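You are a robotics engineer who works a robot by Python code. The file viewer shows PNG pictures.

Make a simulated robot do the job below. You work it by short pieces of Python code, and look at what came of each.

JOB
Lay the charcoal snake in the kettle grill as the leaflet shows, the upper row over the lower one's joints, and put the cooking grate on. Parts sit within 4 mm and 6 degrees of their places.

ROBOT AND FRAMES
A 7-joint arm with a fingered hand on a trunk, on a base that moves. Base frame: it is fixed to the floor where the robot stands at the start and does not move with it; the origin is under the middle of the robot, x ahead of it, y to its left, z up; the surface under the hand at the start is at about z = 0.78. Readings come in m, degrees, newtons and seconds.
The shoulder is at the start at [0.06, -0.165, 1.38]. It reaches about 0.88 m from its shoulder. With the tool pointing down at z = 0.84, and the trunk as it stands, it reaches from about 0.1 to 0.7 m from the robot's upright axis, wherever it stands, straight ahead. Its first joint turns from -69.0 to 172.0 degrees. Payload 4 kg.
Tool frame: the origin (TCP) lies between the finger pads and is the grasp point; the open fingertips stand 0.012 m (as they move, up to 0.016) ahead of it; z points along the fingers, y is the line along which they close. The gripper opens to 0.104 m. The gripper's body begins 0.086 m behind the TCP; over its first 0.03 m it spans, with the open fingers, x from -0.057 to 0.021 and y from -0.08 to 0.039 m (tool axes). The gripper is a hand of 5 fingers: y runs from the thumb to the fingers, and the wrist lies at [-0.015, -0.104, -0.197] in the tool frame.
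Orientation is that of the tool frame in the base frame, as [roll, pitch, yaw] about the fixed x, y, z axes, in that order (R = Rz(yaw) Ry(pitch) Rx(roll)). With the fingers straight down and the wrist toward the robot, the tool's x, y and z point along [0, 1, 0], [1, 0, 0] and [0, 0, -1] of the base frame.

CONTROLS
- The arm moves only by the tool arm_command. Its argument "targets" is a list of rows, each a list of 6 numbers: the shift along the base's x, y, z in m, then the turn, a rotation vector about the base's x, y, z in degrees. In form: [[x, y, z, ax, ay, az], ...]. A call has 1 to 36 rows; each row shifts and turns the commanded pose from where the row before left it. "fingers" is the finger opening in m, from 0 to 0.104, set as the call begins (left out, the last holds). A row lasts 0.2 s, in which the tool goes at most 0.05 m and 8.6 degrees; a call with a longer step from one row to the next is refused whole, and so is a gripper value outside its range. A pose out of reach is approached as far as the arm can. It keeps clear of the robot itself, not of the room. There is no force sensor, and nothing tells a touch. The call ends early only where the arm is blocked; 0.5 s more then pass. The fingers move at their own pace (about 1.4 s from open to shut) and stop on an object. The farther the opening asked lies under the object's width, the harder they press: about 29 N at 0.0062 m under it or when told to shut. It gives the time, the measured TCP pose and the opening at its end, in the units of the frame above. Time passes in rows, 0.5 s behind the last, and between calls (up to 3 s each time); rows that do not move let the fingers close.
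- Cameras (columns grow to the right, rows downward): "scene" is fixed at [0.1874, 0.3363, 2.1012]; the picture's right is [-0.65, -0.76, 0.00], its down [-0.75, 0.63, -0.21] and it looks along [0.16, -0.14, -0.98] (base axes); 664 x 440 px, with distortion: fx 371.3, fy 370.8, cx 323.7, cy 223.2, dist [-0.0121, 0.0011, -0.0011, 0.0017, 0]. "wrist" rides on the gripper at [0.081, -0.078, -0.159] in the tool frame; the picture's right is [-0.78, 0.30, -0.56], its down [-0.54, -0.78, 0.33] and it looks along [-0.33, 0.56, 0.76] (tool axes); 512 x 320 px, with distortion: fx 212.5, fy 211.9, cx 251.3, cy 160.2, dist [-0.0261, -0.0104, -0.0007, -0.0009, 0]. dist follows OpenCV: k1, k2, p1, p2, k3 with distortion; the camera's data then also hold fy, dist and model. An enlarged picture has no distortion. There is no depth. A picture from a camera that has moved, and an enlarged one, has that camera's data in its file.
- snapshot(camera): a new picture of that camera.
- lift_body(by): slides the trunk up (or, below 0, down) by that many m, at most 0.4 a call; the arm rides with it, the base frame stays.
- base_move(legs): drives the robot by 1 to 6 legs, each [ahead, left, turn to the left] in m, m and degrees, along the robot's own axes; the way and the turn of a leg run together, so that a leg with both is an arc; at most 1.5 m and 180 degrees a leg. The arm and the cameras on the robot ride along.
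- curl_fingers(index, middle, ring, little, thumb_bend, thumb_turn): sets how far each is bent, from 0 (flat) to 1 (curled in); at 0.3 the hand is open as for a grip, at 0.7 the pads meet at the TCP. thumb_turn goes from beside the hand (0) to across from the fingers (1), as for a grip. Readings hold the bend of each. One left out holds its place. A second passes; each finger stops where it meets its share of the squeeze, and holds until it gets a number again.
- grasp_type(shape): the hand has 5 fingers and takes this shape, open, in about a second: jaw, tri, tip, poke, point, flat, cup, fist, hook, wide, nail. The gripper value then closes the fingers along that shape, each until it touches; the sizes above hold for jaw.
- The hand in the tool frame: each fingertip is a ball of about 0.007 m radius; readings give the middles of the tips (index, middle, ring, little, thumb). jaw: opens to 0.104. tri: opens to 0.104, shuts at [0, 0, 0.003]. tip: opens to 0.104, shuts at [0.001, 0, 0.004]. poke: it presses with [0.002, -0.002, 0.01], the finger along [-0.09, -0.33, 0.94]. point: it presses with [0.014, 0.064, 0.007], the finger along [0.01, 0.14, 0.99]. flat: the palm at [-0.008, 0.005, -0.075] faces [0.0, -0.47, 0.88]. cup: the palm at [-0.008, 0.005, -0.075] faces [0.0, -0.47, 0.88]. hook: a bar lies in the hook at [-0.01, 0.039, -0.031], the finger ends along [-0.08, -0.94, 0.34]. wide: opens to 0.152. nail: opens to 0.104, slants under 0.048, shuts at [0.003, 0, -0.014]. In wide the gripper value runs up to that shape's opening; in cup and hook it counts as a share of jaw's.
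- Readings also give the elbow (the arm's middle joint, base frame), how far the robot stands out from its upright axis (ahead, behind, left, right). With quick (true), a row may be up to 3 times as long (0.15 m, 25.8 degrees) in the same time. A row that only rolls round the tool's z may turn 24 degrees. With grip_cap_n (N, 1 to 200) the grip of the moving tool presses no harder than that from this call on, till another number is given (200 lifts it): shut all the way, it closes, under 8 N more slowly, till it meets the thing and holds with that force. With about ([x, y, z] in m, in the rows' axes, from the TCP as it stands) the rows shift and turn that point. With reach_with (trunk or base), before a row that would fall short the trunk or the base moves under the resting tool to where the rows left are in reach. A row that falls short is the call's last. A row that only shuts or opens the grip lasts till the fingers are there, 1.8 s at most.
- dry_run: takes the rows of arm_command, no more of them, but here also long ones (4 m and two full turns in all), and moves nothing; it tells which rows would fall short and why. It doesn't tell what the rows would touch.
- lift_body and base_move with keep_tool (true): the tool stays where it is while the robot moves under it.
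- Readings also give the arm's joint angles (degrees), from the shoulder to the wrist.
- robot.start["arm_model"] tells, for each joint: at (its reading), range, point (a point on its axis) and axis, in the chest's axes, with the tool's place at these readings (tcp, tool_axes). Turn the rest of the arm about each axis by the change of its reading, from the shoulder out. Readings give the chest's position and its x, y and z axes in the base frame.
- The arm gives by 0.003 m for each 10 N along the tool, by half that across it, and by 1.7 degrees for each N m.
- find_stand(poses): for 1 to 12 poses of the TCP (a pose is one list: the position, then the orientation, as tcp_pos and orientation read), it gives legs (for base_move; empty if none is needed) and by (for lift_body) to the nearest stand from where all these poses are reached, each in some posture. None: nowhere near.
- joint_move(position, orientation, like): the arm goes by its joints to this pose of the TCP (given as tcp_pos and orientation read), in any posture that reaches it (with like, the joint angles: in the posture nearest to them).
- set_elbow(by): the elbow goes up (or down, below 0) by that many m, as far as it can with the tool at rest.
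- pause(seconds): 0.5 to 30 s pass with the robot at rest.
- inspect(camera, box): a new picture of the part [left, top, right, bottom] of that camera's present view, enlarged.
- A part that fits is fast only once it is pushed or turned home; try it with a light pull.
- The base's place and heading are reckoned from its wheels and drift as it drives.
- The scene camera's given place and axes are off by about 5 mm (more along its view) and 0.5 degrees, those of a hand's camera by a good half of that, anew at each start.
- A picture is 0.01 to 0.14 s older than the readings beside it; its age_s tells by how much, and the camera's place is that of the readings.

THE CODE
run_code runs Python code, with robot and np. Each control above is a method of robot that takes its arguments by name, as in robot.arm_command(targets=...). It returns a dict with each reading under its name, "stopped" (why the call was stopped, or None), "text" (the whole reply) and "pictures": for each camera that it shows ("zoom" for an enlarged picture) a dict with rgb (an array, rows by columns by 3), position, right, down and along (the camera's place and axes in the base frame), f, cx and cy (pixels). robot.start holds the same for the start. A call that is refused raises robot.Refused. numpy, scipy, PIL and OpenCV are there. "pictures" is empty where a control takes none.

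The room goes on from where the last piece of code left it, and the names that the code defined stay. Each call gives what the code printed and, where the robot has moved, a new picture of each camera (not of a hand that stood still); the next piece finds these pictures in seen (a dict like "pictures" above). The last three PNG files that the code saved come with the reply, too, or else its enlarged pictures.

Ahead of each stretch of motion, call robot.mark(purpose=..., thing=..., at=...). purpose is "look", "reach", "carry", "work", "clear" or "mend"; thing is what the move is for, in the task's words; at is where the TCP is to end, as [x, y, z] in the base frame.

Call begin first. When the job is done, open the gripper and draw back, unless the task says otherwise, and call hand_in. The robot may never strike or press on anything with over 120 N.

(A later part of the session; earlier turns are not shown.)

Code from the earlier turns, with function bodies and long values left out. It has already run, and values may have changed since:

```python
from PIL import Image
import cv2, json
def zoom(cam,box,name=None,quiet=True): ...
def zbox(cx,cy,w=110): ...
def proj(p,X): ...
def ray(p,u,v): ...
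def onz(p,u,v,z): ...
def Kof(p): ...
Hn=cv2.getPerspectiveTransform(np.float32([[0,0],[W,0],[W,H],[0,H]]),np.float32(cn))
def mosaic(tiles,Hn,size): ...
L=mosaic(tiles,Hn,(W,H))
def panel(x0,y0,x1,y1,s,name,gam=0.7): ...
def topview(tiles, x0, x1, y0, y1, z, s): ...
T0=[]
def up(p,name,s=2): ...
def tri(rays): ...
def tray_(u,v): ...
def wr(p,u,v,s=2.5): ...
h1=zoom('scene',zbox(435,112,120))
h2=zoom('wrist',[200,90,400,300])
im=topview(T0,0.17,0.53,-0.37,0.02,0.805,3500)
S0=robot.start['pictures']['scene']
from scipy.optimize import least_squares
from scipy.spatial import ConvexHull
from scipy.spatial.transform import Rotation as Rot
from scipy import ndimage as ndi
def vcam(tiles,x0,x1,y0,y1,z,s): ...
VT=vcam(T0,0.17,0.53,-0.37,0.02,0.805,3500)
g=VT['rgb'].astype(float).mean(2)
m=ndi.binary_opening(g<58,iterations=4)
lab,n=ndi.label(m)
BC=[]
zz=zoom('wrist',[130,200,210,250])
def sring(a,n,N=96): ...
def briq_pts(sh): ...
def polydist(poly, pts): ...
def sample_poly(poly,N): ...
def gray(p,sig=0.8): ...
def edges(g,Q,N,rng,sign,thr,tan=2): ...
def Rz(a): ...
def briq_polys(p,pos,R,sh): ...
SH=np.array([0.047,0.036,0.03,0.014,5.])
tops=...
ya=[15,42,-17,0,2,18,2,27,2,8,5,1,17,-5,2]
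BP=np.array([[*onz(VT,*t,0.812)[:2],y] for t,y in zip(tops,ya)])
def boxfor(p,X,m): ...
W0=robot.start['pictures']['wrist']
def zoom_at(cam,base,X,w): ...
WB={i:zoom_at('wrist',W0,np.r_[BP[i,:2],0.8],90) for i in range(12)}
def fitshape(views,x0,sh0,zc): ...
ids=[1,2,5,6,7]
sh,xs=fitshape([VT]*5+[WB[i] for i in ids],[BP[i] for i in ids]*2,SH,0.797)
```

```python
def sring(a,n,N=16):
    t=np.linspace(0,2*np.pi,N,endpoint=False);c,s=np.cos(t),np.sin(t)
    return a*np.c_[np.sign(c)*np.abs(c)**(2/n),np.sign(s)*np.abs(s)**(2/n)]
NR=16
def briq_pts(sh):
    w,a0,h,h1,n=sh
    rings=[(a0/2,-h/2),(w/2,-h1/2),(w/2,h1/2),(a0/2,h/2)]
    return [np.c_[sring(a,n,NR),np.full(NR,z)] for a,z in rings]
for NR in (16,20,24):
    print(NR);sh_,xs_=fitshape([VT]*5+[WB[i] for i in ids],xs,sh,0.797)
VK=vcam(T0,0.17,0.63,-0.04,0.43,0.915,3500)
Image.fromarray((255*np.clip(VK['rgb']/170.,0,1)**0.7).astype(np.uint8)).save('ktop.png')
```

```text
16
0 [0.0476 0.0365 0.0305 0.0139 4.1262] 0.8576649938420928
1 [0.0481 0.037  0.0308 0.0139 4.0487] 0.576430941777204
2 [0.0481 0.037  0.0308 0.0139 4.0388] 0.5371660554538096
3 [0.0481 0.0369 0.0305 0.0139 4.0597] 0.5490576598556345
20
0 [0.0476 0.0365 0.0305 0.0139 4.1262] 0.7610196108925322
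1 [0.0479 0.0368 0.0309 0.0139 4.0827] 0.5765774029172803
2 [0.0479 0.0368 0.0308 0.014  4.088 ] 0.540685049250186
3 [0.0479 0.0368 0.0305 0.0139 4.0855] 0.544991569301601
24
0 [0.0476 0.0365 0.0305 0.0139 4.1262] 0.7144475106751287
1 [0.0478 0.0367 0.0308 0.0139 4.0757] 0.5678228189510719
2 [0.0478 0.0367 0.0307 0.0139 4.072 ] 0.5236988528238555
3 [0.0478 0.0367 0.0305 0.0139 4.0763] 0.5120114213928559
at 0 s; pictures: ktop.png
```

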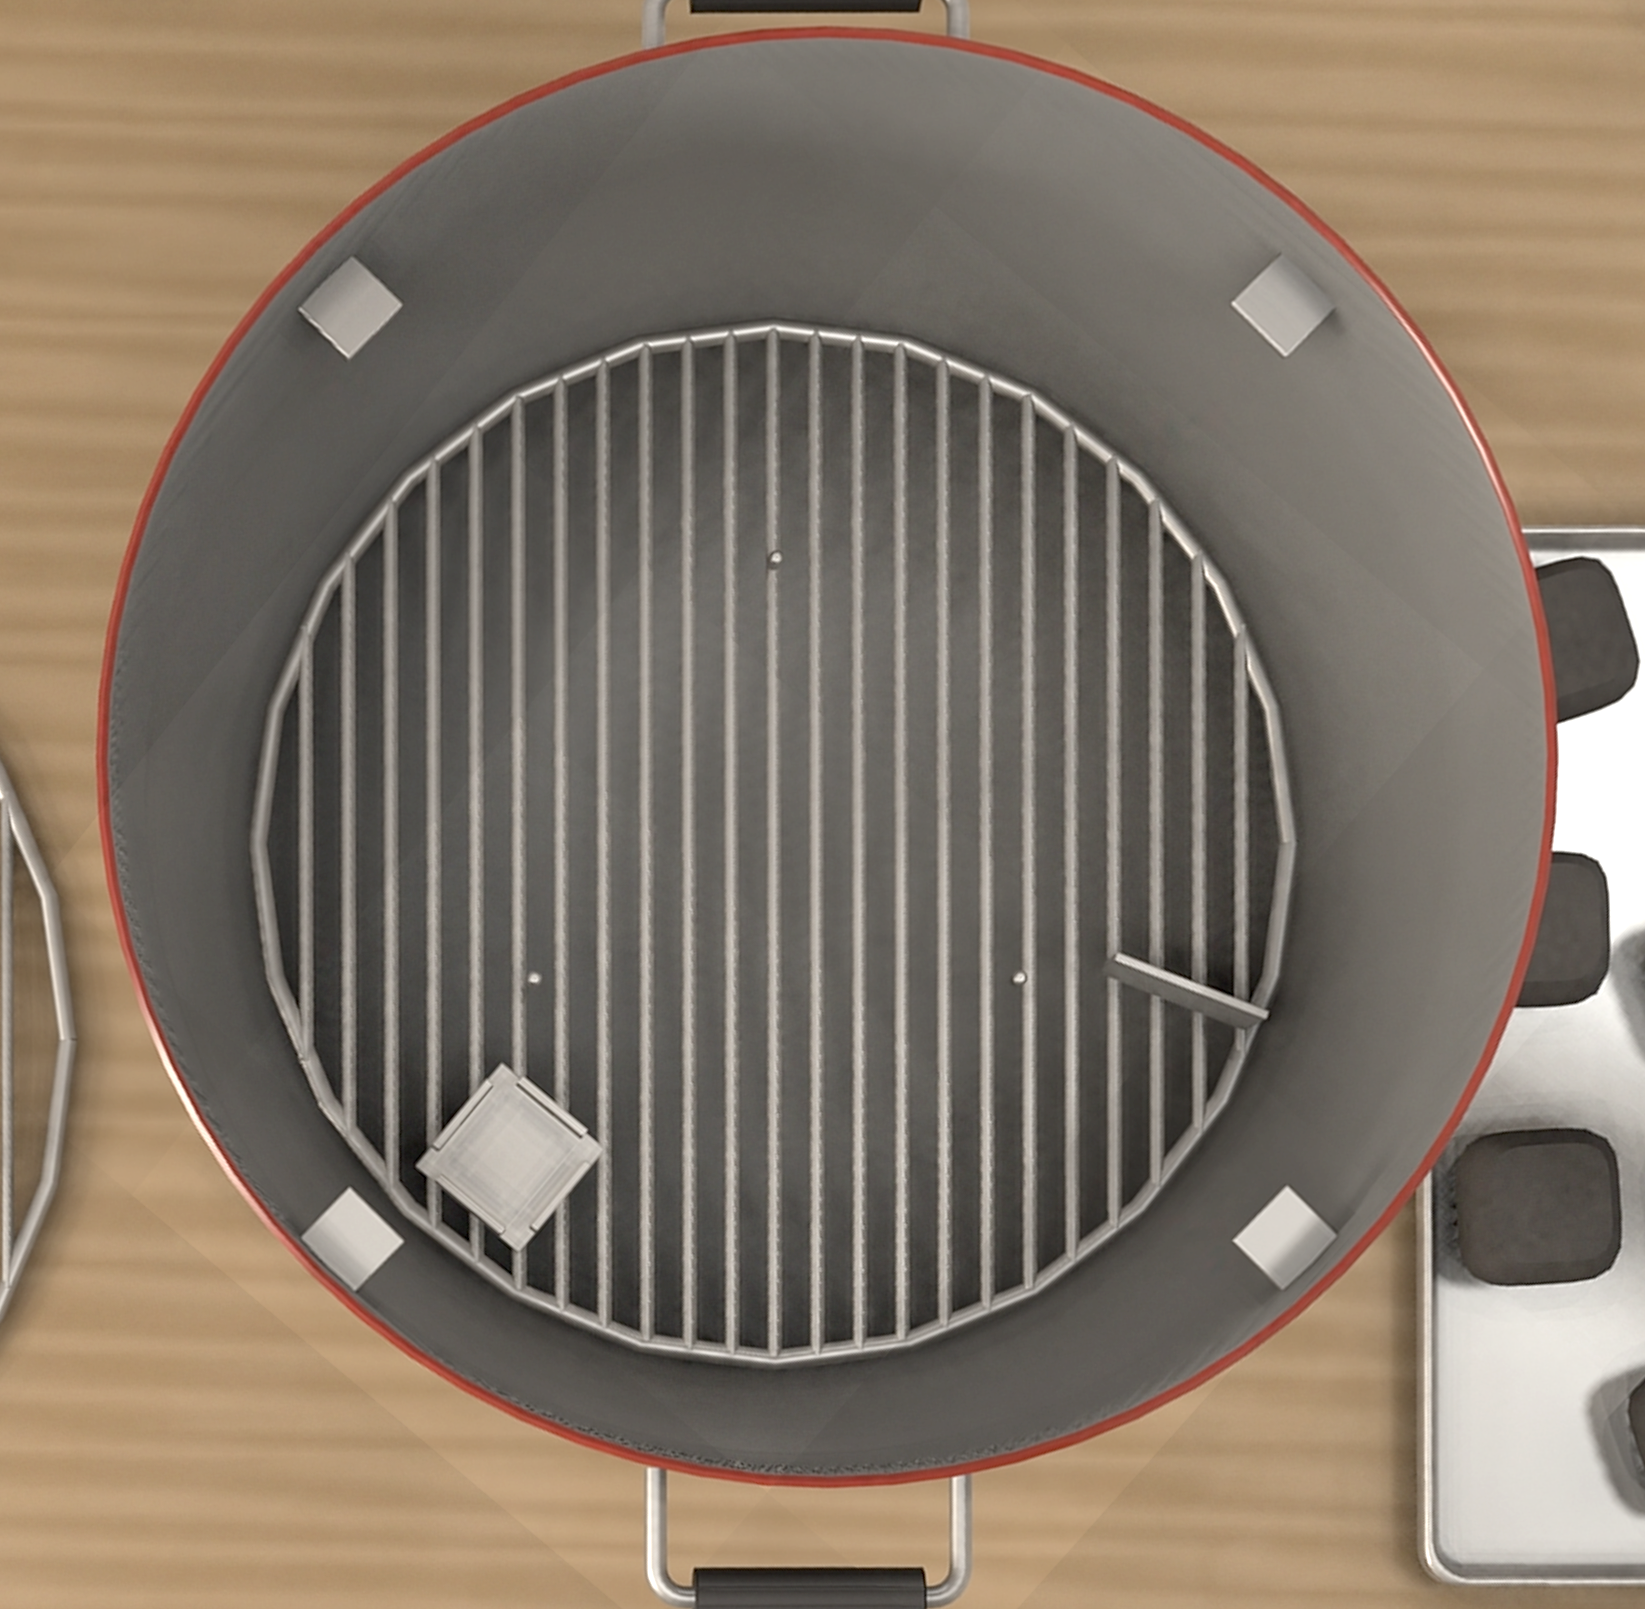

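```python
NR=24;SH=np.array([0.0478,0.0367,0.030,0.014,4.07])
PAN={'p4':(1485,230,1885,590,3.5),'p5':(150,670,530,1030,3.5),'p7':(1090,680,1400,1010,4),'p6':(610,680,920,1010,4),'p3':(1090,250,1400,580,4),'p8':(1570,670,1970,1020,3.3),'p2':(560,240,970,590,3.3)}
PI={k:panel(*v,'tmp.png') for k,v in PAN.items()}
def oproj(c,g_,X):
    s,u0,v0=c;az,el,asp,skew=g_
    Y=np.atleast_2d(X)@Rz(az)   # into the view's axes: x ahead, y left
    e=np.radians(el);u=-Y[:,1];v=-(Y[:,0]*np.sin(e)+Y[:,2]*np.cos(e))
    return np.c_[u0+s*(u+skew*v),v0+s*asp*v]
def circ(r,z,N=120):
    t=np.linspace(0,2*np.pi,N,endpoint=False);return np.c_[r*np.cos(t),r*np.sin(t),np.full(N,z)]
def tabsq(a): return np.array([[0.1623,-0.01,0.1083],[0.1623,0.01,0.1083],[0.181,0.01,0.1083],[0.181,-0.01,0.1083]])@Rz(a).T
def btop(R,th,z): return (np.c_[sring(SH[1]/2,SH[4],24),np.full(24,z)]+[R,0,0])@Rz(th).T
# hand-read points: tab centres, briquette top centres
obs={'p4':dict(tabs={45:(262,252),-45:(1061,379),-135:(915,1106),135:(125,984)},low={0:(196,898),1:(207,707),2:(311,546),3:(486,452)},rimx=(None,1212)),
     'p5':dict(tabs={45:(405,313),135:(256,1101)},low={0:(345,1018),3:(648,538),4:(870,538),5:(1057,646),6:(1166,818),7:(1164,1018)},rimx=(85,None)),
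     'p7':dict(tabs={45:(326,276),-45:(1008,384),-135:(884,1000),135:(210,897)},up={3:(606,394),5:(896,538),6:(941,690)},rimx=(77,1135))}
def resl(v):
    g_=v[:4];R,th0,pit,h=v[4:8];r=[]
    for k,(n,o) in enumerate(obs.items()):
        c=v[8+3*k:11+3*k]
        for a,uv in o['tabs'].items(): r+=list(oproj(c,g_,tabsq(a).mean(0))[0]-uv)
        for i,uv in o.get('low',{}).items(): r+=list(oproj(c,g_,btop(R,th0-pit*i,h).mean(0))[0]-uv)
        for i,uv in o.get('up',{}).items(): r+=list(oproj(c,g_,btop(R,th0-pit*(i+.5),2*h).mean(0))[0]-uv)
        P=oproj(c,g_,circ(0.186,0.1287))
        if o['rimx'][0]: r.append(P[:,0].min()-o['rimx'][0])
        if o['rimx'][1]: r.append(P[:,0].max()-o['rimx'][1])
    return np.array(r)
s=least_squares(resl,[9,63,1.03,0,0.1155,114,30,0.03,3380,590,850,3650,758,960,2850,606,790],x_scale='jac')
print(s.x,np.round(s.fun,1));LF=s.x
def overlay(n,k,name):
    im=PI[n].copy();c=LF[8+3*k:11+3*k];g_=LF[:4];R,th0,pit,h=LF[4:8]
    def pl(X,col): cv2.polylines(im,[np.round(oproj(c,g_,X)*8).astype(np.int32)],True,col,1,cv2.LINE_AA,3)
    pl(circ(0.186,0.1287),(255,0,0));pl(circ(0.147,-0.002),(0,255,0));pl(circ(0.082,0.052),(255,0,0))
    for a in (45,135,-45,-135): pl(tabsq(a),(255,0,0))
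    for i in range(8): pl(btop(R,th0-pit*i,h),(0,255,0))
    if n=='p7':
        for i in range(7): pl(btop(R,th0-pit*(i+.5),2*h),(255,255,0))
    Image.fromarray(im).save(name)
overlay('p4',0,'o4.png');overlay('p5',1,'o5.png');overlay('p7',2,'o7.png')
```

```text
[   9.8169   59.9752    1.0568   -0.0049    0.1188  114.3379   29.9142    0.0357 3341.1594  588.0012  869.4832 3587.8226  755.1873  984.3394 2831.4014
  605.1246  801.4012] [-1.6 -2.8 -2.  -3.2  2.4  1.  -6.2 -3.5  7.8 -0.5 -0.8  3.1 -0.6  2.4  2.7  3.4 -1.6 -1.6  5.3 -4.7  2.6 -2.4 -3.5  0.6  1.7 -1.5  2.4  1.3 -4.7  1.5 -2.4
  2.8 -1.2  4.1  1.5 -0.2 -3.7 -1.   0.2  2.7 -2.5 -1.5  2.1 -7.   1.5  2.8  0.9  4.2  2.5 -2.4]
at 0 s; pictures: o4.png, o5.png, o7.png
```

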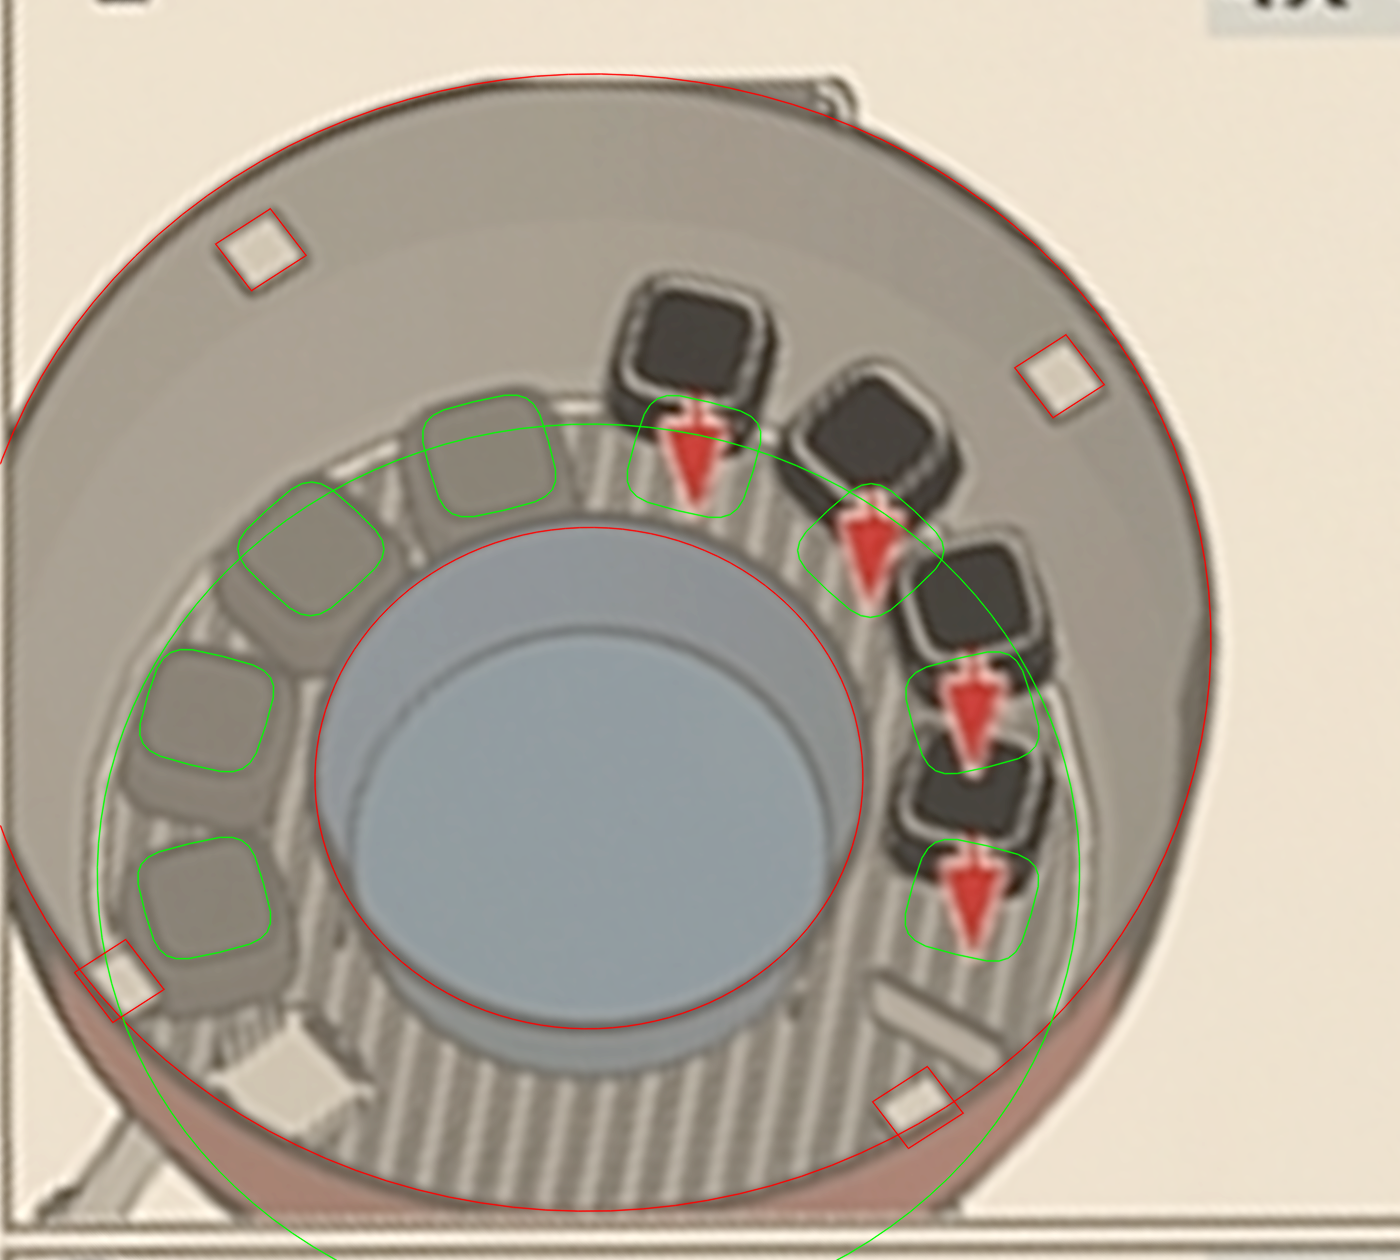

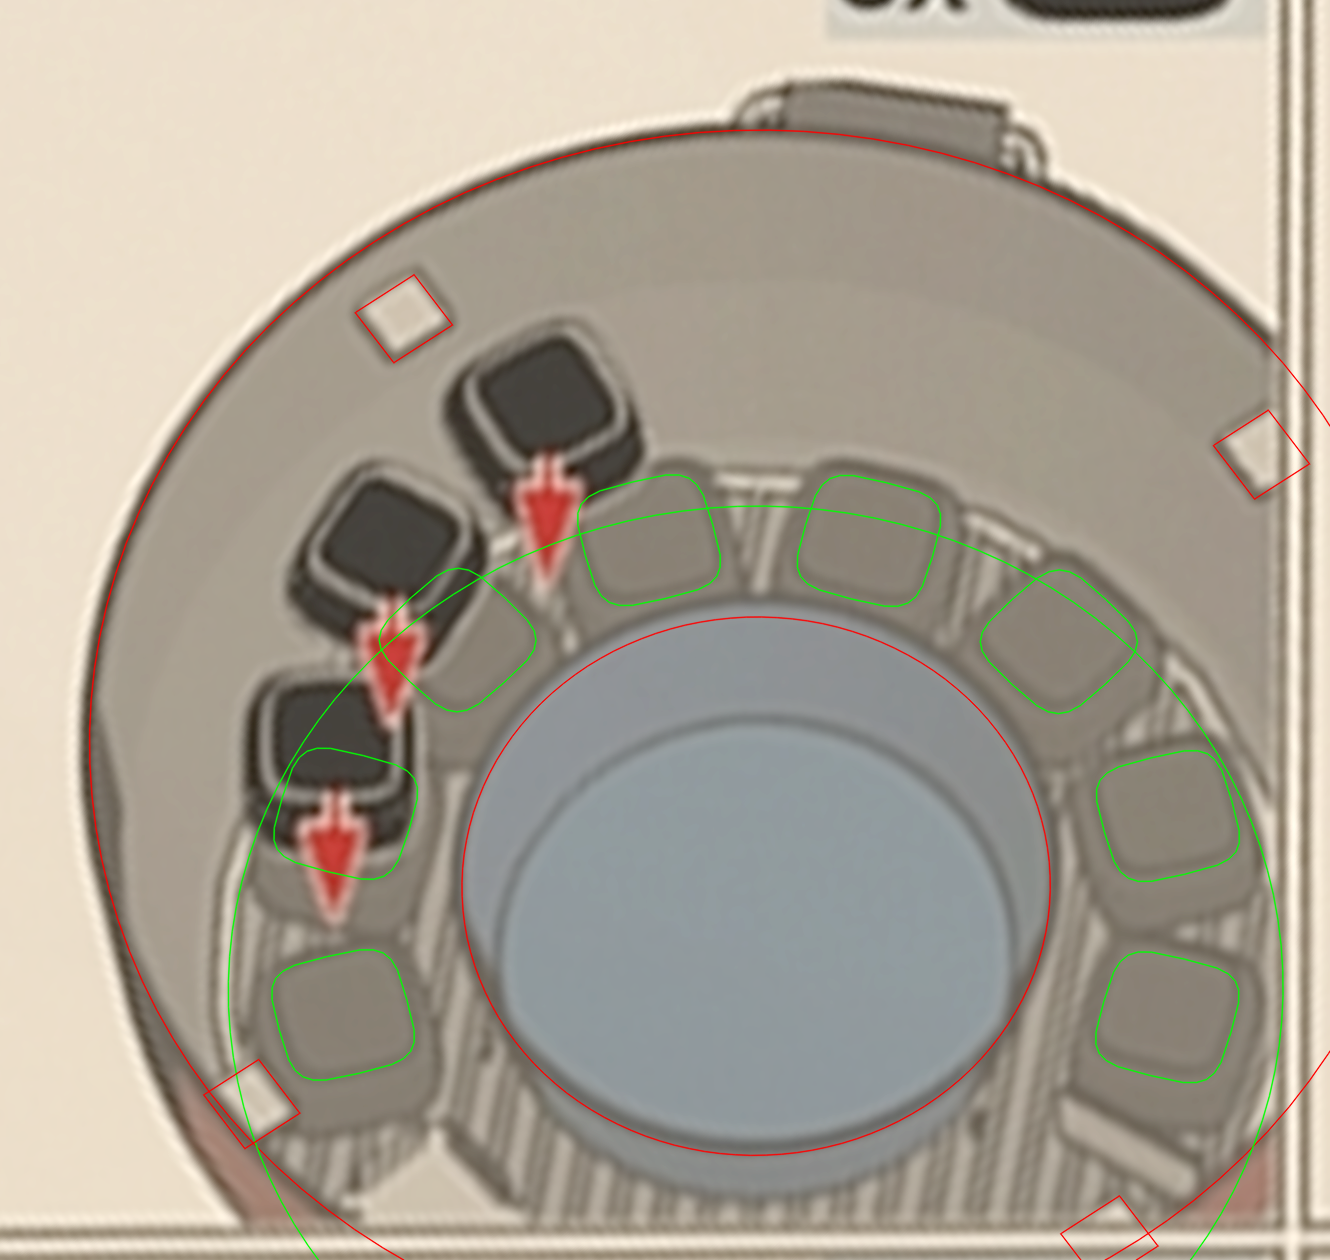

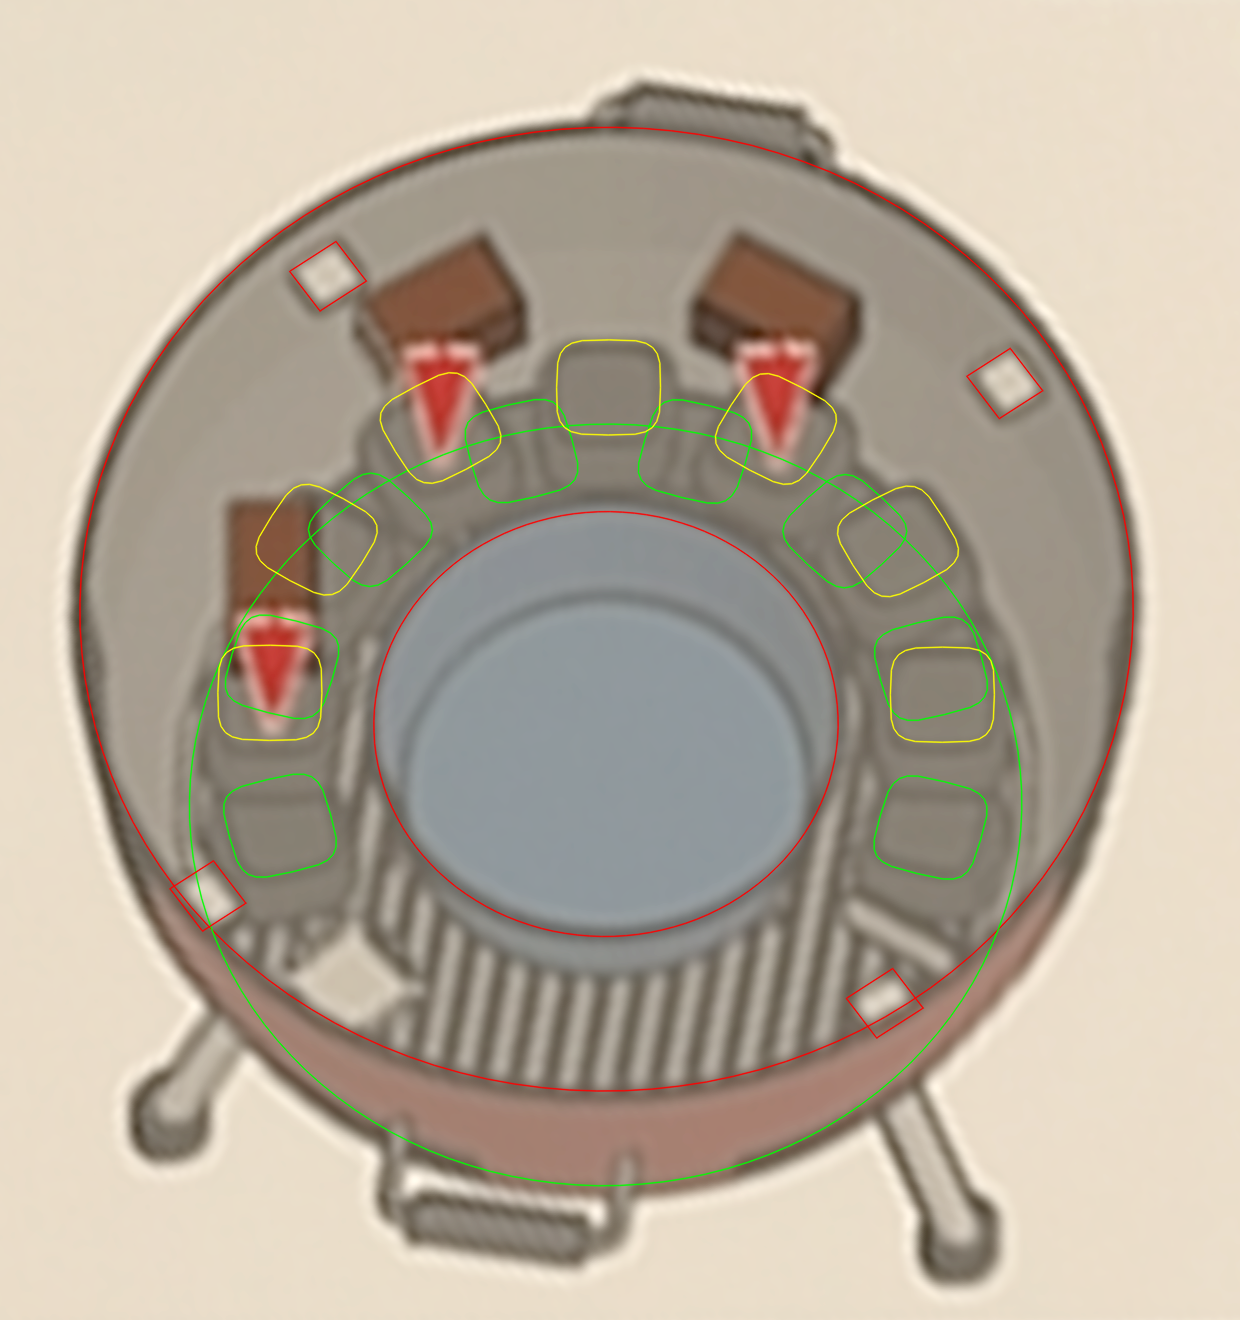

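```python
# refine the homography on the leaflet's frame lines
gL=ndi.gaussian_filter(L.astype(float).mean(2),0.8)
def ridge(g,Q,N,rng,sign=1,sig=2.0,tan=2):
    s=np.arange(-rng-3*sig,rng+3*sig+.01,0.25);T=np.c_[-N[:,1],N[:,0]];prof=0
    for k in range(-tan,tan+1):
        P=Q[:,None,:]+N[:,None,:]*s[None,:,None]+k*T[:,None,:]
        prof=prof+ndi.map_coordinates(g,[P[...,1],P[...,0]],order=1,mode='nearest')
    d=sign*ndi.gaussian_filter1d(prof/(2*tan+1),sig*4,axis=1,order=2)*(sig*4)**2
    d[:,np.abs(s)>rng]=-1e9
    i=d.argmax(1);return Q+N*s[i][:,None],d.max(1),np.abs(s[i])<rng-0.3
def fline(a,b,rng=7):
    a=np.array(a,float);b=np.array(b,float);t=np.linspace(.05,.95,80)[:,None];Q=a+(b-a)*t
    d=(b-a)/np.linalg.norm(b-a);N=np.tile([d[1],-d[0]],(80,1))
    P,v,ok=ridge(gL,Q,N,rng,1,1.5);P=P[ok&(v>3)]
    l=cv2.fitLine(P.astype(np.float32),cv2.DIST_HUBER,0,.01,.01).ravel()
    return np.cross([l[2],l[3],1],[l[2]+l[0],l[3]+l[1],1])
ls=[fline((42,158),(1960,151)),fline((1960,151),(1960,1448)),fline((1960,1448),(38,1460)),fline((38,1460),(42,158))]
cs=np.array([np.cross(ls[i-1],ls[i]) for i in range(4)]);cs=cs[:,:2]/cs[:,2:];print(cs)
Hc=cv2.getPerspectiveTransform(np.float32([[40,155],[1960,155],[1960,1454],[40,1454]]),np.float32(cs))
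Hn0=Hn.copy();Hn=Hn0@Hc
PAN['above']=(1420,1070,1790,1450,3.5)
PI={k:panel(*v,'tmp.png') for k,v in PAN.items()}
PG={k:ndi.gaussian_filter(v.astype(float).mean(2),1) for k,v in PI.items()}
# parameters: az el asp | R th0 pitch h | tab r, tab z, rim r, rim z, pan r, pan z, panb r, panb z, ring r, ring z | cams
names=['az','el','asp','R','th0','pit','zl','zu','Ru','tabr','rimr','rimz','panr','panz','pbr','pbz','atop']
P0=dict(az=9.8,el=60,asp=1.055,R=.1185,th0=114.4,pit=29.95,zl=.0357,zu=.068,Ru=.1185,tabr=.1716,rimr=.187,rimz=.129,panr=.083,panz=.058,pbr=.072,pbz=.008,atop=.0183)
cams={'p4':[3341,588,869],'p5':[3588,755,984],'p7':[2831,605,801],'p6':[2831,600,811],'p3':[2831,612,792]}
vis={'p4':dict(low=[0,1,2,3],up=[],tabs=[45,-45,-135,135]),'p5':dict(low=[0,3,4,5,6,7],up=[],tabs=[45,135]),'p7':dict(low=[],up=[3,5,6],tabs=[45,-45,-135,135]),'p6':dict(low=[7],up=[0,1,2],tabs=[45,-45,-135,135]),'p3':dict(low=[],up=[],tabs=[45,-45,-135,135])}
def feats(P,n):
    F=[]
    F.append(('rim',circ(P['rimr'],P['rimz'],360)));F.append(('pan',circ(P['panr'],P['panz'],240)));F.append(('pb',circ(P['pbr'],P['pbz'],240)))
    for a in vis[n]['tabs']:
        F.append(('tab%d'%a,(np.array([[-.0095,-.01,0],[-.0095,.01,0],[.0095,.01,0],[.0095,-.01,0]])+[P['tabr'],0,.1083])@Rz(a).T))
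    top=np.c_[sring(P['atop'],SH[4],24),np.zeros(24)]
    for i in vis[n]['low']: F.append(('low%d'%i,(top+[P['R'],0,P['zl']])@Rz(P['th0']-P['pit']*i).T))
    for i in vis[n]['up']: F.append(('up%d'%i,(top+[P['Ru'],0,P['zu']])@Rz(P['th0']-P['pit']*(i+.5)).T))
    return F
def unpack(v):
    P=dict(zip(names,v));C={n:v[len(names)+3*k:len(names)+3*k+3] for k,n in enumerate(cams)};return P,C
v=np.r_[[P0[k] for k in names],np.concatenate(list(cams.values()))]
for rng in (16,10,6,5):
    P,C=unpack(v);E={}
    for n in cams:
        for f,X in feats(P,n):
            Q,N=sample_poly(oproj(C[n],[P['az'],P['el'],P['asp'],0],X),120 if f in('rim','pan','pb') else 40)
            keep=np.ones(len(Q),bool)
            if f=='pb': keep=N[:,1]<-0.1
            if f=='rim': keep=(N[:,1]>-0.9)&(Q[:,0]>30)&(Q[:,0]<PG[n].shape[1]-70)&(Q[:,1]<PG[n].shape[0]-50)
            if f[:3]=='tab' and f in('tab135','tab-135'):
                c0=np.array(C[n][1:]);dd=Q-c0;keep=(N*dd).sum(1)/np.linalg.norm(dd,axis=1)<0.5
            e,val,ok=ridge(PG[n],Q,N,rng,1,3.0);E[n,f]=e[ok&keep&(val>2)]
    def res(v):
        P,C=unpack(v);r=[]
        for n in cams:
            for f,X in feats(P,n): r.append(polydist(oproj(C[n],[P['az'],P['el'],P['asp'],0],X),E[n,f]))
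        r.append([(P['rimr']-0.186)*1e5,(P['asp']-1.03)*30,(P['rimz']-.129)*3e3])
        return np.concatenate(r)
    s=least_squares(res,v,loss='cauchy',f_scale=1.5,x_scale='jac',max_nfev=30);v=s.x
    print({k:round(x,4) for k,x in unpack(v)[0].items()},np.median(np.abs(s.fun)))
print(unpack(v)[1]);LP,LC=unpack(v)
for n in ('p5','p6'):
    im=PI[n].copy()
    for f,X in feats(LP,n)+[('ring',circ(.147,LP['pbz']-.004))]: cv2.polylines(im,[np.round(oproj(LC[n],[LP['az'],LP['el'],LP['asp'],0],X)*8).astype(np.int32)],True,(255,0,0),1,cv2.LINE_AA,3)
    Image.fromarray(im).save('o'+n+'.png')
```

```text
[[  42.8999  158.1711]
 [1960.1203  151.6474]
 [1959.1707 1448.2147]
 [  37.3451 1459.4754]]
{'az': np.float64(9.9689), 'el': np.float64(62.4615), 'asp': np.float64(1.0341), 'R': np.float64(0.1105), 'th0': np.float64(114.8559), 'pit': np.float64(29.9733), 'zl': np.float64(0.0371), 'zu': np.float64(0.0666), 'Ru': np.float64(0.1105), 'tabr': np.float64(0.161), 'rimr': np.float64(0.1737), 'rimz': np.float64(0.129), 'panr': np.float64(0.0779), 'panz': np.float64(0.056), 'pbr': np.float64(0.067), 'pbz': np.float64(0.0106), 'atop': np.float64(0.0177)} 0.8935354111029596
{'az': np.float64(9.977), 'el': np.float64(62.2436), 'asp': np.float64(1.0365), 'R': np.float64(0.1107), 'th0': np.float64(114.873), 'pit': np.float64(29.9652), 'zl': np.float64(0.038), 'zu': np.float64(0.067), 'Ru': np.float64(0.1108), 'tabr': np.float64(0.1613), 'rimr': np.float64(0.1739), 'rimz': np.float64(0.129), 'panr': np.float64(0.078), 'panz': np.float64(0.0565), 'pbr': np.float64(0.0671), 'pbz': np.float64(0.0116), 'atop': np.float64(0.0176)} 0.8565650102113977
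{'az': np.float64(9.9668), 'el': np.float64(62.3755), 'asp': np.float64(1.0355), 'R': np.float64(0.1107), 'th0': np.float64(114.8272), 'pit': np.float64(29.9528), 'zl': np.float64(0.0374), 'zu': np.float64(0.0666), 'Ru': np.float64(0.1108), 'tabr': np.float64(0.1612), 'rimr': np.float64(0.174), 'rimz': np.float64(0.129), 'panr': np.float64(0.078), 'panz': np.float64(0.0562), 'pbr': np.float64(0.0671), 'pbz': np.float64(0.011), 'atop': np.float64(0.0176)} 0.8504673695703318
{'az': np.float64(9.9778), 'el': np.float64(62.2205), 'asp': np.float64(1.0368), 'R': np.float64(0.1106), 'th0': np.float64(114.8358), 'pit': np.float64(29.9521), 'zl': np.float64(0.038), 'zu': np.float64(0.067), 'Ru': np.float64(0.1107), 'tabr': np.float64(0.1611), 'rimr': np.float64(0.1737), 'rimz': np.float64(0.129), 'panr': np.float64(0.0779), 'panz': np.float64(0.0567), 'pbr': np.float64(0.067), 'pbz': np.float64(0.0118), 'atop': np.float64(0.0176)} 0.8029666865320451
{'p4': array([3582.2752,  586.5973,  881.4531]), 'p5': array([3833.1443,  754.2069,  969.7983]), 'p7': array([3037.6411,  601.0378,  808.6788]), 'p6': array([3034.2456,  594.6538,  809.1853]), 'p3': array([3035.8634,  600.9609,  787.4689])}
at 0 s; pictures: tmp.png, op5.png, op6.png
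```

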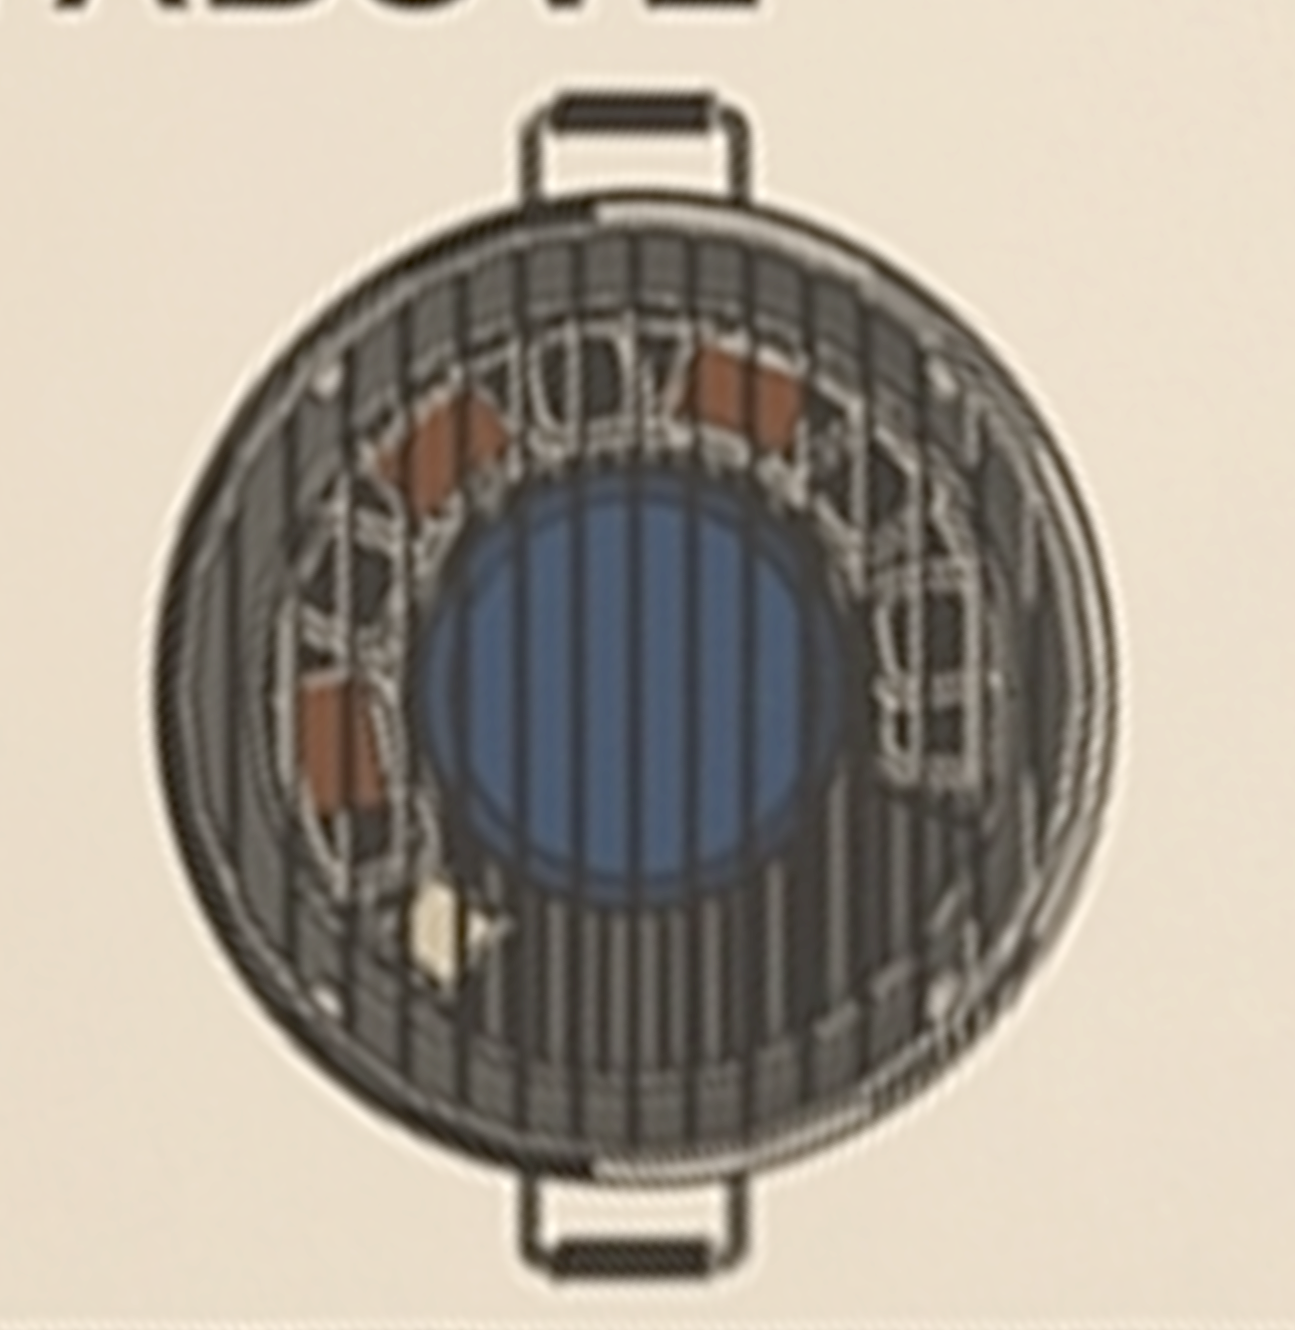

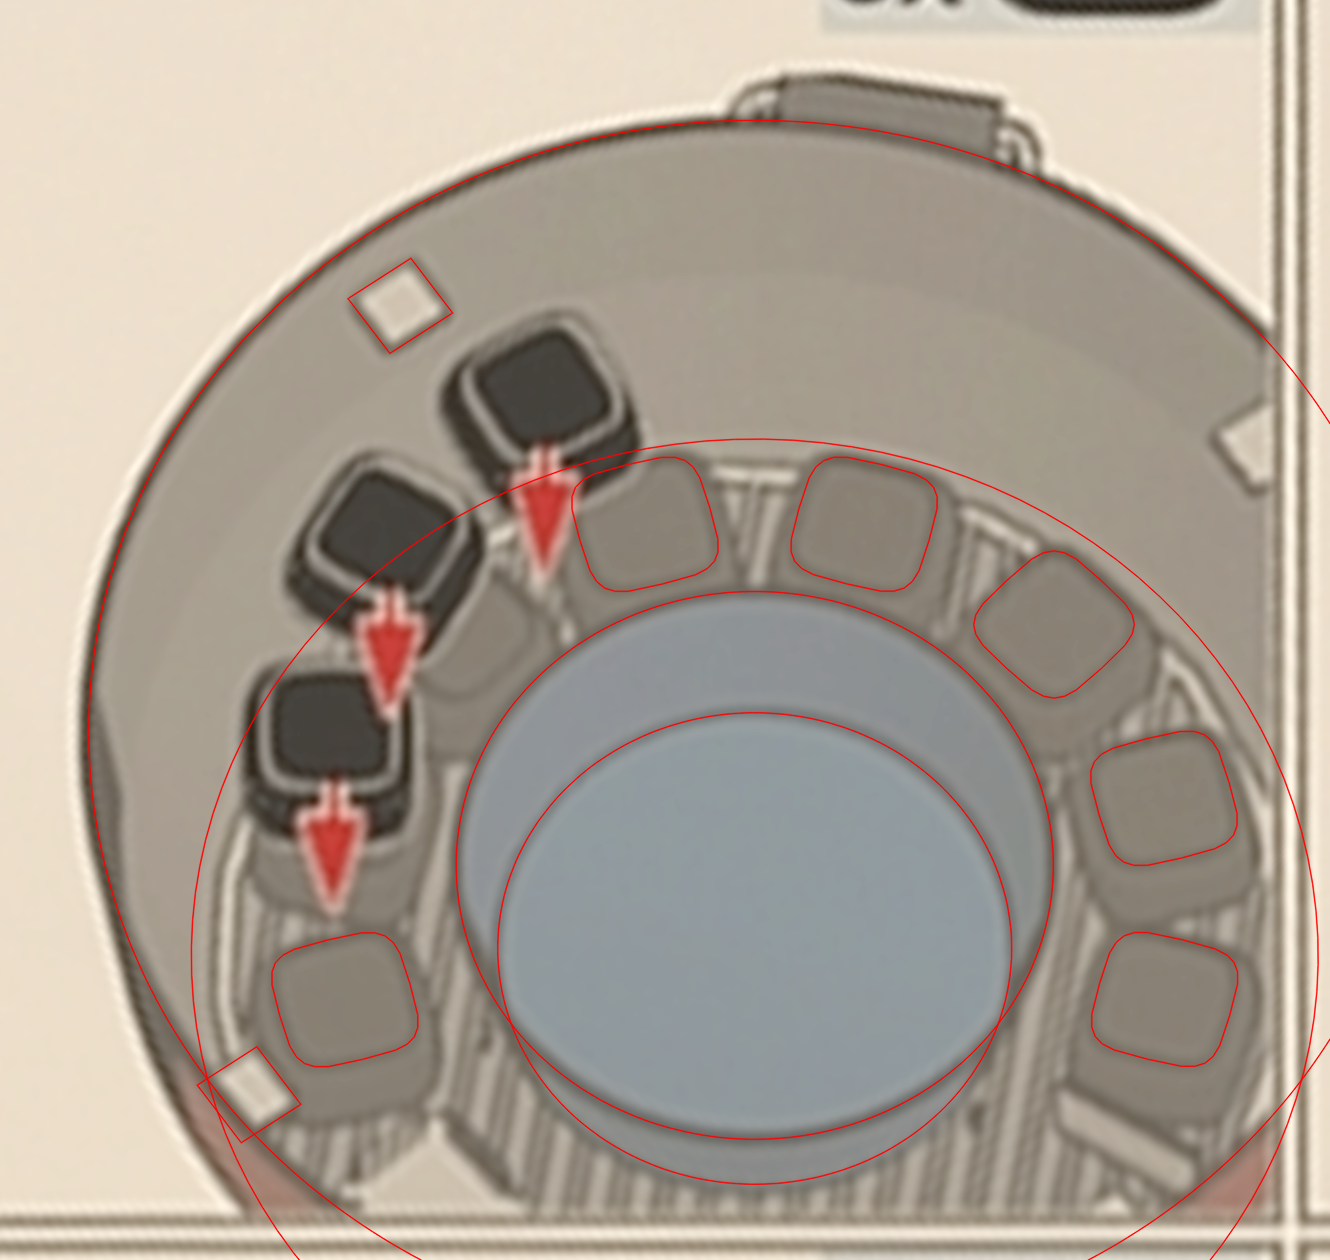

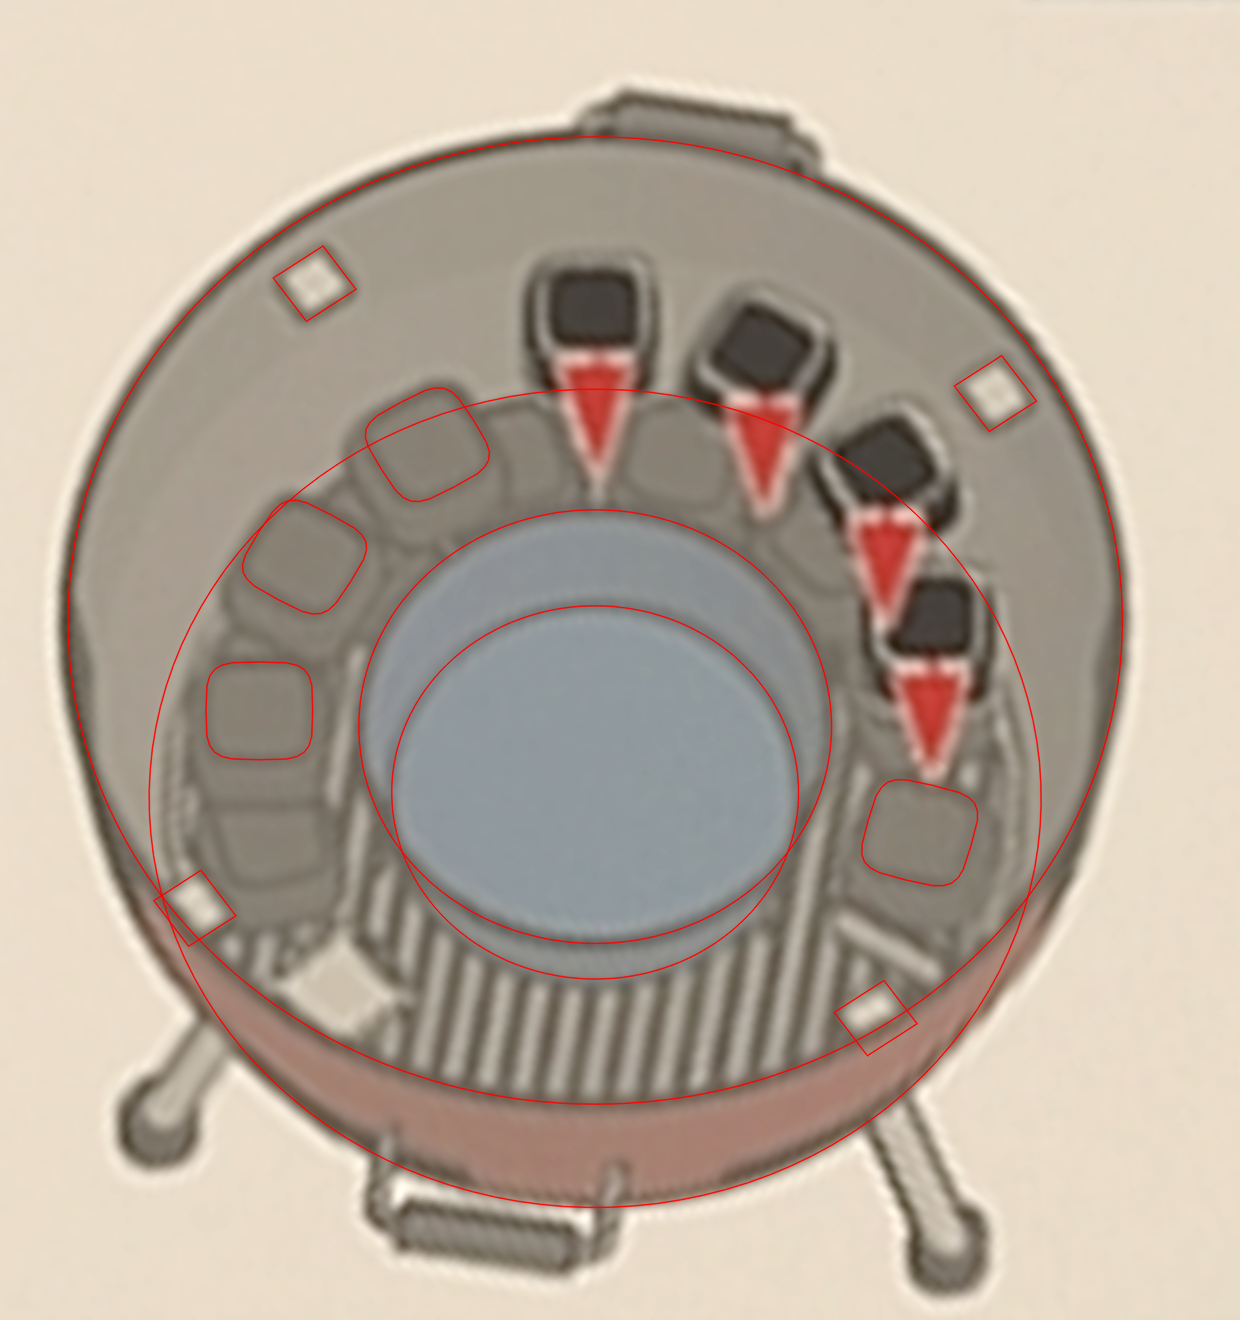

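```python
def Rtool(head,tx=0,ty=0):
    # tool y along heading, z down; tx: turn about tool x, ty: about tool y
    return Rz(head)@np.array([[0,1,0],[1,0,0],[0,0,-1.]])@Rot.from_euler('xy',[tx,ty],degrees=True).as_matrix()
def Rread(r): return Rot.from_euler('xyz',r['orientation'],degrees=True).as_matrix()
last=robot.start
def pose(): return np.array(last['tcp_pos']),Rread(last)
def row(p0,R0,p1,R1): return [*(np.array(p1)-p0),*Rot.from_matrix(R1@R0.T).as_rotvec(degrees=True)]
KC=np.array([0.63-843/3500,0.43-773.5/3500,0.915]);print(KC)
RS=0.1175
def slot(th,z=0.015): return KC+np.array([RS*np.cos(np.radians(th)),RS*np.sin(np.radians(th)),z])
p0,R0=pose()
robot.mark(purpose='reach',thing='water pan',at=[0.655,-0.18,0.81])
last=robot.grasp_type(shape='tri');print(last['text'])
for th in (115,85,55,25,-5,-35,-65,-95):
    out=[]
    for hd in (th-90,th,th+90):
        pa=slot(th)+[0,0,0.2]
        r=robot.dry_run(targets=[row(p0,R0,pa,Rtool(hd)),[0,0,-0.2,0,0,0]])
        print(th,hd,r['text'][:230].replace('\n',' | '))
```

```text
[0.3891 0.209  0.915 ]
clock: 0.9
tcp_pos: [0.4431, -0.1607, 1.1377]
orientation: [-179.9, -0.1, 90.0]
finger_gap: 0.1018
shape: tri
bend: [0.31, 0.3, 0.92, 0.92, 0.3, 0.97]
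fingertips: [[0.0084, 0.0581, 0.003], [-0.0089, 0.0588, 0.0039], [-0.025, -0.0081, -0.0498], [-0.0373, -0.0089, -0.056], [-0.0003, -0.0588, 0.002]]
joint angles: [46.3, 60.4, -50.9, 137.0, -138.2, 88.4, -116.2]
elbow: [0.2026, -0.451, 1.2638]
trunk travel left (down, up): [-0.875, 0.035]
robot x, y, heading: [0.0009, -0.0013, 0.3]
stands out: [0.519, 0.24, 0.24, 0.529]
chest position: [0.003, -0.004, 1.3797]
chest axes: [[1.0, 0.0, -0.0017], [0.0, 1.0, 0.003], [0.0017, -0.003, 1.0]]
115 25 every row is in reach | fingertips at the last pose, as now bent (base frame): [[0.387, 0.349, 0.928], [0.395, 0.334, 0.927], [0.341, 0.291, 0.981], [0.345, 0.28, 0.987], [0.285, 0.292, 0.929]]
115 115 would fall short: row 1, 2 (row 1: joint 7 at its end (1 is at the shoulder); short by 0.096 m and 22.0 degrees; another posture of the arm reaches the last pose; with reach_with the robot looks for a place from which the rows are
115 205 would fall short: row 1, 2 (row 1: joint 2, 6 at its end (1 is at the shoulder); short by 0.113 m and 36.0 degrees; no clear posture reaches the last pose from here; it does with the base 0.071 m ahead and 0.071 to the left and th
85 -5 would fall short: row 1, 2 (row 1: joint 2 at its end (1 is at the shoulder); short by 0.018 m and 0.0 degrees; no clear posture reaches the last pose from here; it does with the base 0.071 m ahead and 0.071 to the left; it does w
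85 85 would fall short: row 2 (row 2: joint 7 at its end (1 is at the shoulder); short by 0.018 m and 0.0 degrees; another posture of the arm reaches the last pose; with reach_with the robot looks for a place from which the rows are in 
85 175 would fall short: row 1, 2 (row 1: joint 7 at its end (1 is at the shoulder); short by 0.276 m and 99.0 degrees; no clear posture reaches the last pose from here; it does with the base 0.071 m ahead and 0.071 to the left and the t
55 -35 would fall short: row 1, 2 (row 1: joint 2 at its end (1 is at the shoulder); short by 0.04 m and 3.0 degrees; no clear posture reaches the last pose from here; it does with the base 0.071 m ahead and 0.071 to the left; it does wi
55 55 every row is in reach | fingertips at the last pose, as now bent (base frame): [[0.481, 0.359, 0.928], [0.496, 0.35, 0.927], [0.471, 0.286, 0.981], [0.48, 0.278, 0.987], [0.421, 0.258, 0.929]]
55 145 would fall short: row 1, 2 (row 1: joint 7 at its end (1 is at the shoulder); short by 0.225 m and 70.0 degrees; no clear posture reaches the last pose from here; it does with the base 0.071 m ahead and 0.071 to the left; it does 
25 -65 would fall short: row 1, 2 (row 1: joint 2, 6 at its end (1 is at the shoulder); short by 0.04 m and 6.0 degrees; no clear posture reaches the last pose from here; it does with the base 0.071 m ahead and 0.071 to the left; it does
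25 25 every row is in reach | fingertips at the last pose, as now bent (base frame): [[0.543, 0.293, 0.928], [0.551, 0.277, 0.927], [0.497, 0.234, 0.981], [0.502, 0.223, 0.987], [0.441, 0.235, 0.929]]
25 115 would fall short: row 1, 2 (row 1: joint 7 at its end (1 is at the shoulder); short by 0.156 m and 42.0 degrees; another posture of the arm reaches the last pose; with reach_with the robot looks for a place from which the rows are
-5 -95 would fall short: row 1, 2 (row 1: joint 2, 6 at its end (1 is at the shoulder); short by 0.023 m and 5.0 degrees; no clear posture reaches the last pose from here; it does with the base 0.071 m ahead and 0.071 to the left; it doe
-5 -5 every row is in reach | fingertips at the last pose, as now bent (base frame): [[0.563, 0.204, 0.928], [0.563, 0.186, 0.927], [0.495, 0.176, 0.981], [0.493, 0.164, 0.987], [0.446, 0.205, 0.929]]
-5 85 would fall short: row 1, 2 (row 1: joint 7 at its end (1 is at the shoulder); short by 0.056 m and 14.0 degrees; another posture of the arm reaches the last pose; with reach_with the robot looks for a place from which the rows are
-35 -125 would fall short: row 2 (row 2: joint 2, 6 at its end (1 is at the shoulder); short by 0.055 m and 0.0 degrees; the last pose is in reach with the trunk moved by -0.1 m; with reach_with the robot looks for a place from which the r
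-35 -35 every row is in reach | fingertips at the last pose, as now bent (base frame): [[0.537, 0.117, 0.928], [0.527, 0.102, 0.927], [0.463, 0.127, 0.981], [0.455, 0.118, 0.987], [0.436, 0.177, 0.929]]
-35 55 every row is in reach | fingertips at the last pose, as now bent (base frame): [[0.51, 0.196, 0.928], [0.525, 0.186, 0.927], [0.5, 0.122, 0.981], [0.509, 0.114, 0.987], [0.45, 0.095, 0.929]]
-65 -155 every row is in reach | fingertips at the last pose, as now bent (base frame): [[0.389, 0.071, 0.928], [0.38, 0.087, 0.927], [0.434, 0.13, 0.981], [0.43, 0.141, 0.987], [0.491, 0.129, 0.929]]
-65 -65 every row is in reach | fingertips at the last pose, as now bent (base frame): [[0.47, 0.055, 0.928], [0.454, 0.047, 0.927], [0.411, 0.101, 0.981], [0.4, 0.096, 0.987], [0.412, 0.157, 0.929]]
-65 25 every row is in reach | fingertips at the last pose, as now bent (base frame): [[0.486, 0.136, 0.928], [0.495, 0.121, 0.927], [0.441, 0.078, 0.981], [0.445, 0.067, 0.987], [0.384, 0.079, 0.929]]
-95 -185 would fall short: row 1, 2 (row 1: joint 7 at its end (1 is at the shoulder); short by 0.168 m and 112.0 degrees; another posture of the arm reaches the last pose; with reach_with the robot looks for a place from which the rows ar
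-95 -95 every row is in reach | fingertips at the last pose, as now bent (base frame): [[0.381, 0.035, 0.928], [0.363, 0.035, 0.927], [0.353, 0.103, 0.981], [0.341, 0.105, 0.987], [0.383, 0.152, 0.929]]
-95 -5 every row is in reach | fingertips at the last pose, as now bent (base frame): [[0.436, 0.097, 0.928], [0.435, 0.079, 0.927], [0.367, 0.069, 0.981], [0.365, 0.057, 0.987], [0.319, 0.098, 0.929]]
at 1 s; pictures: scene, wrist
```

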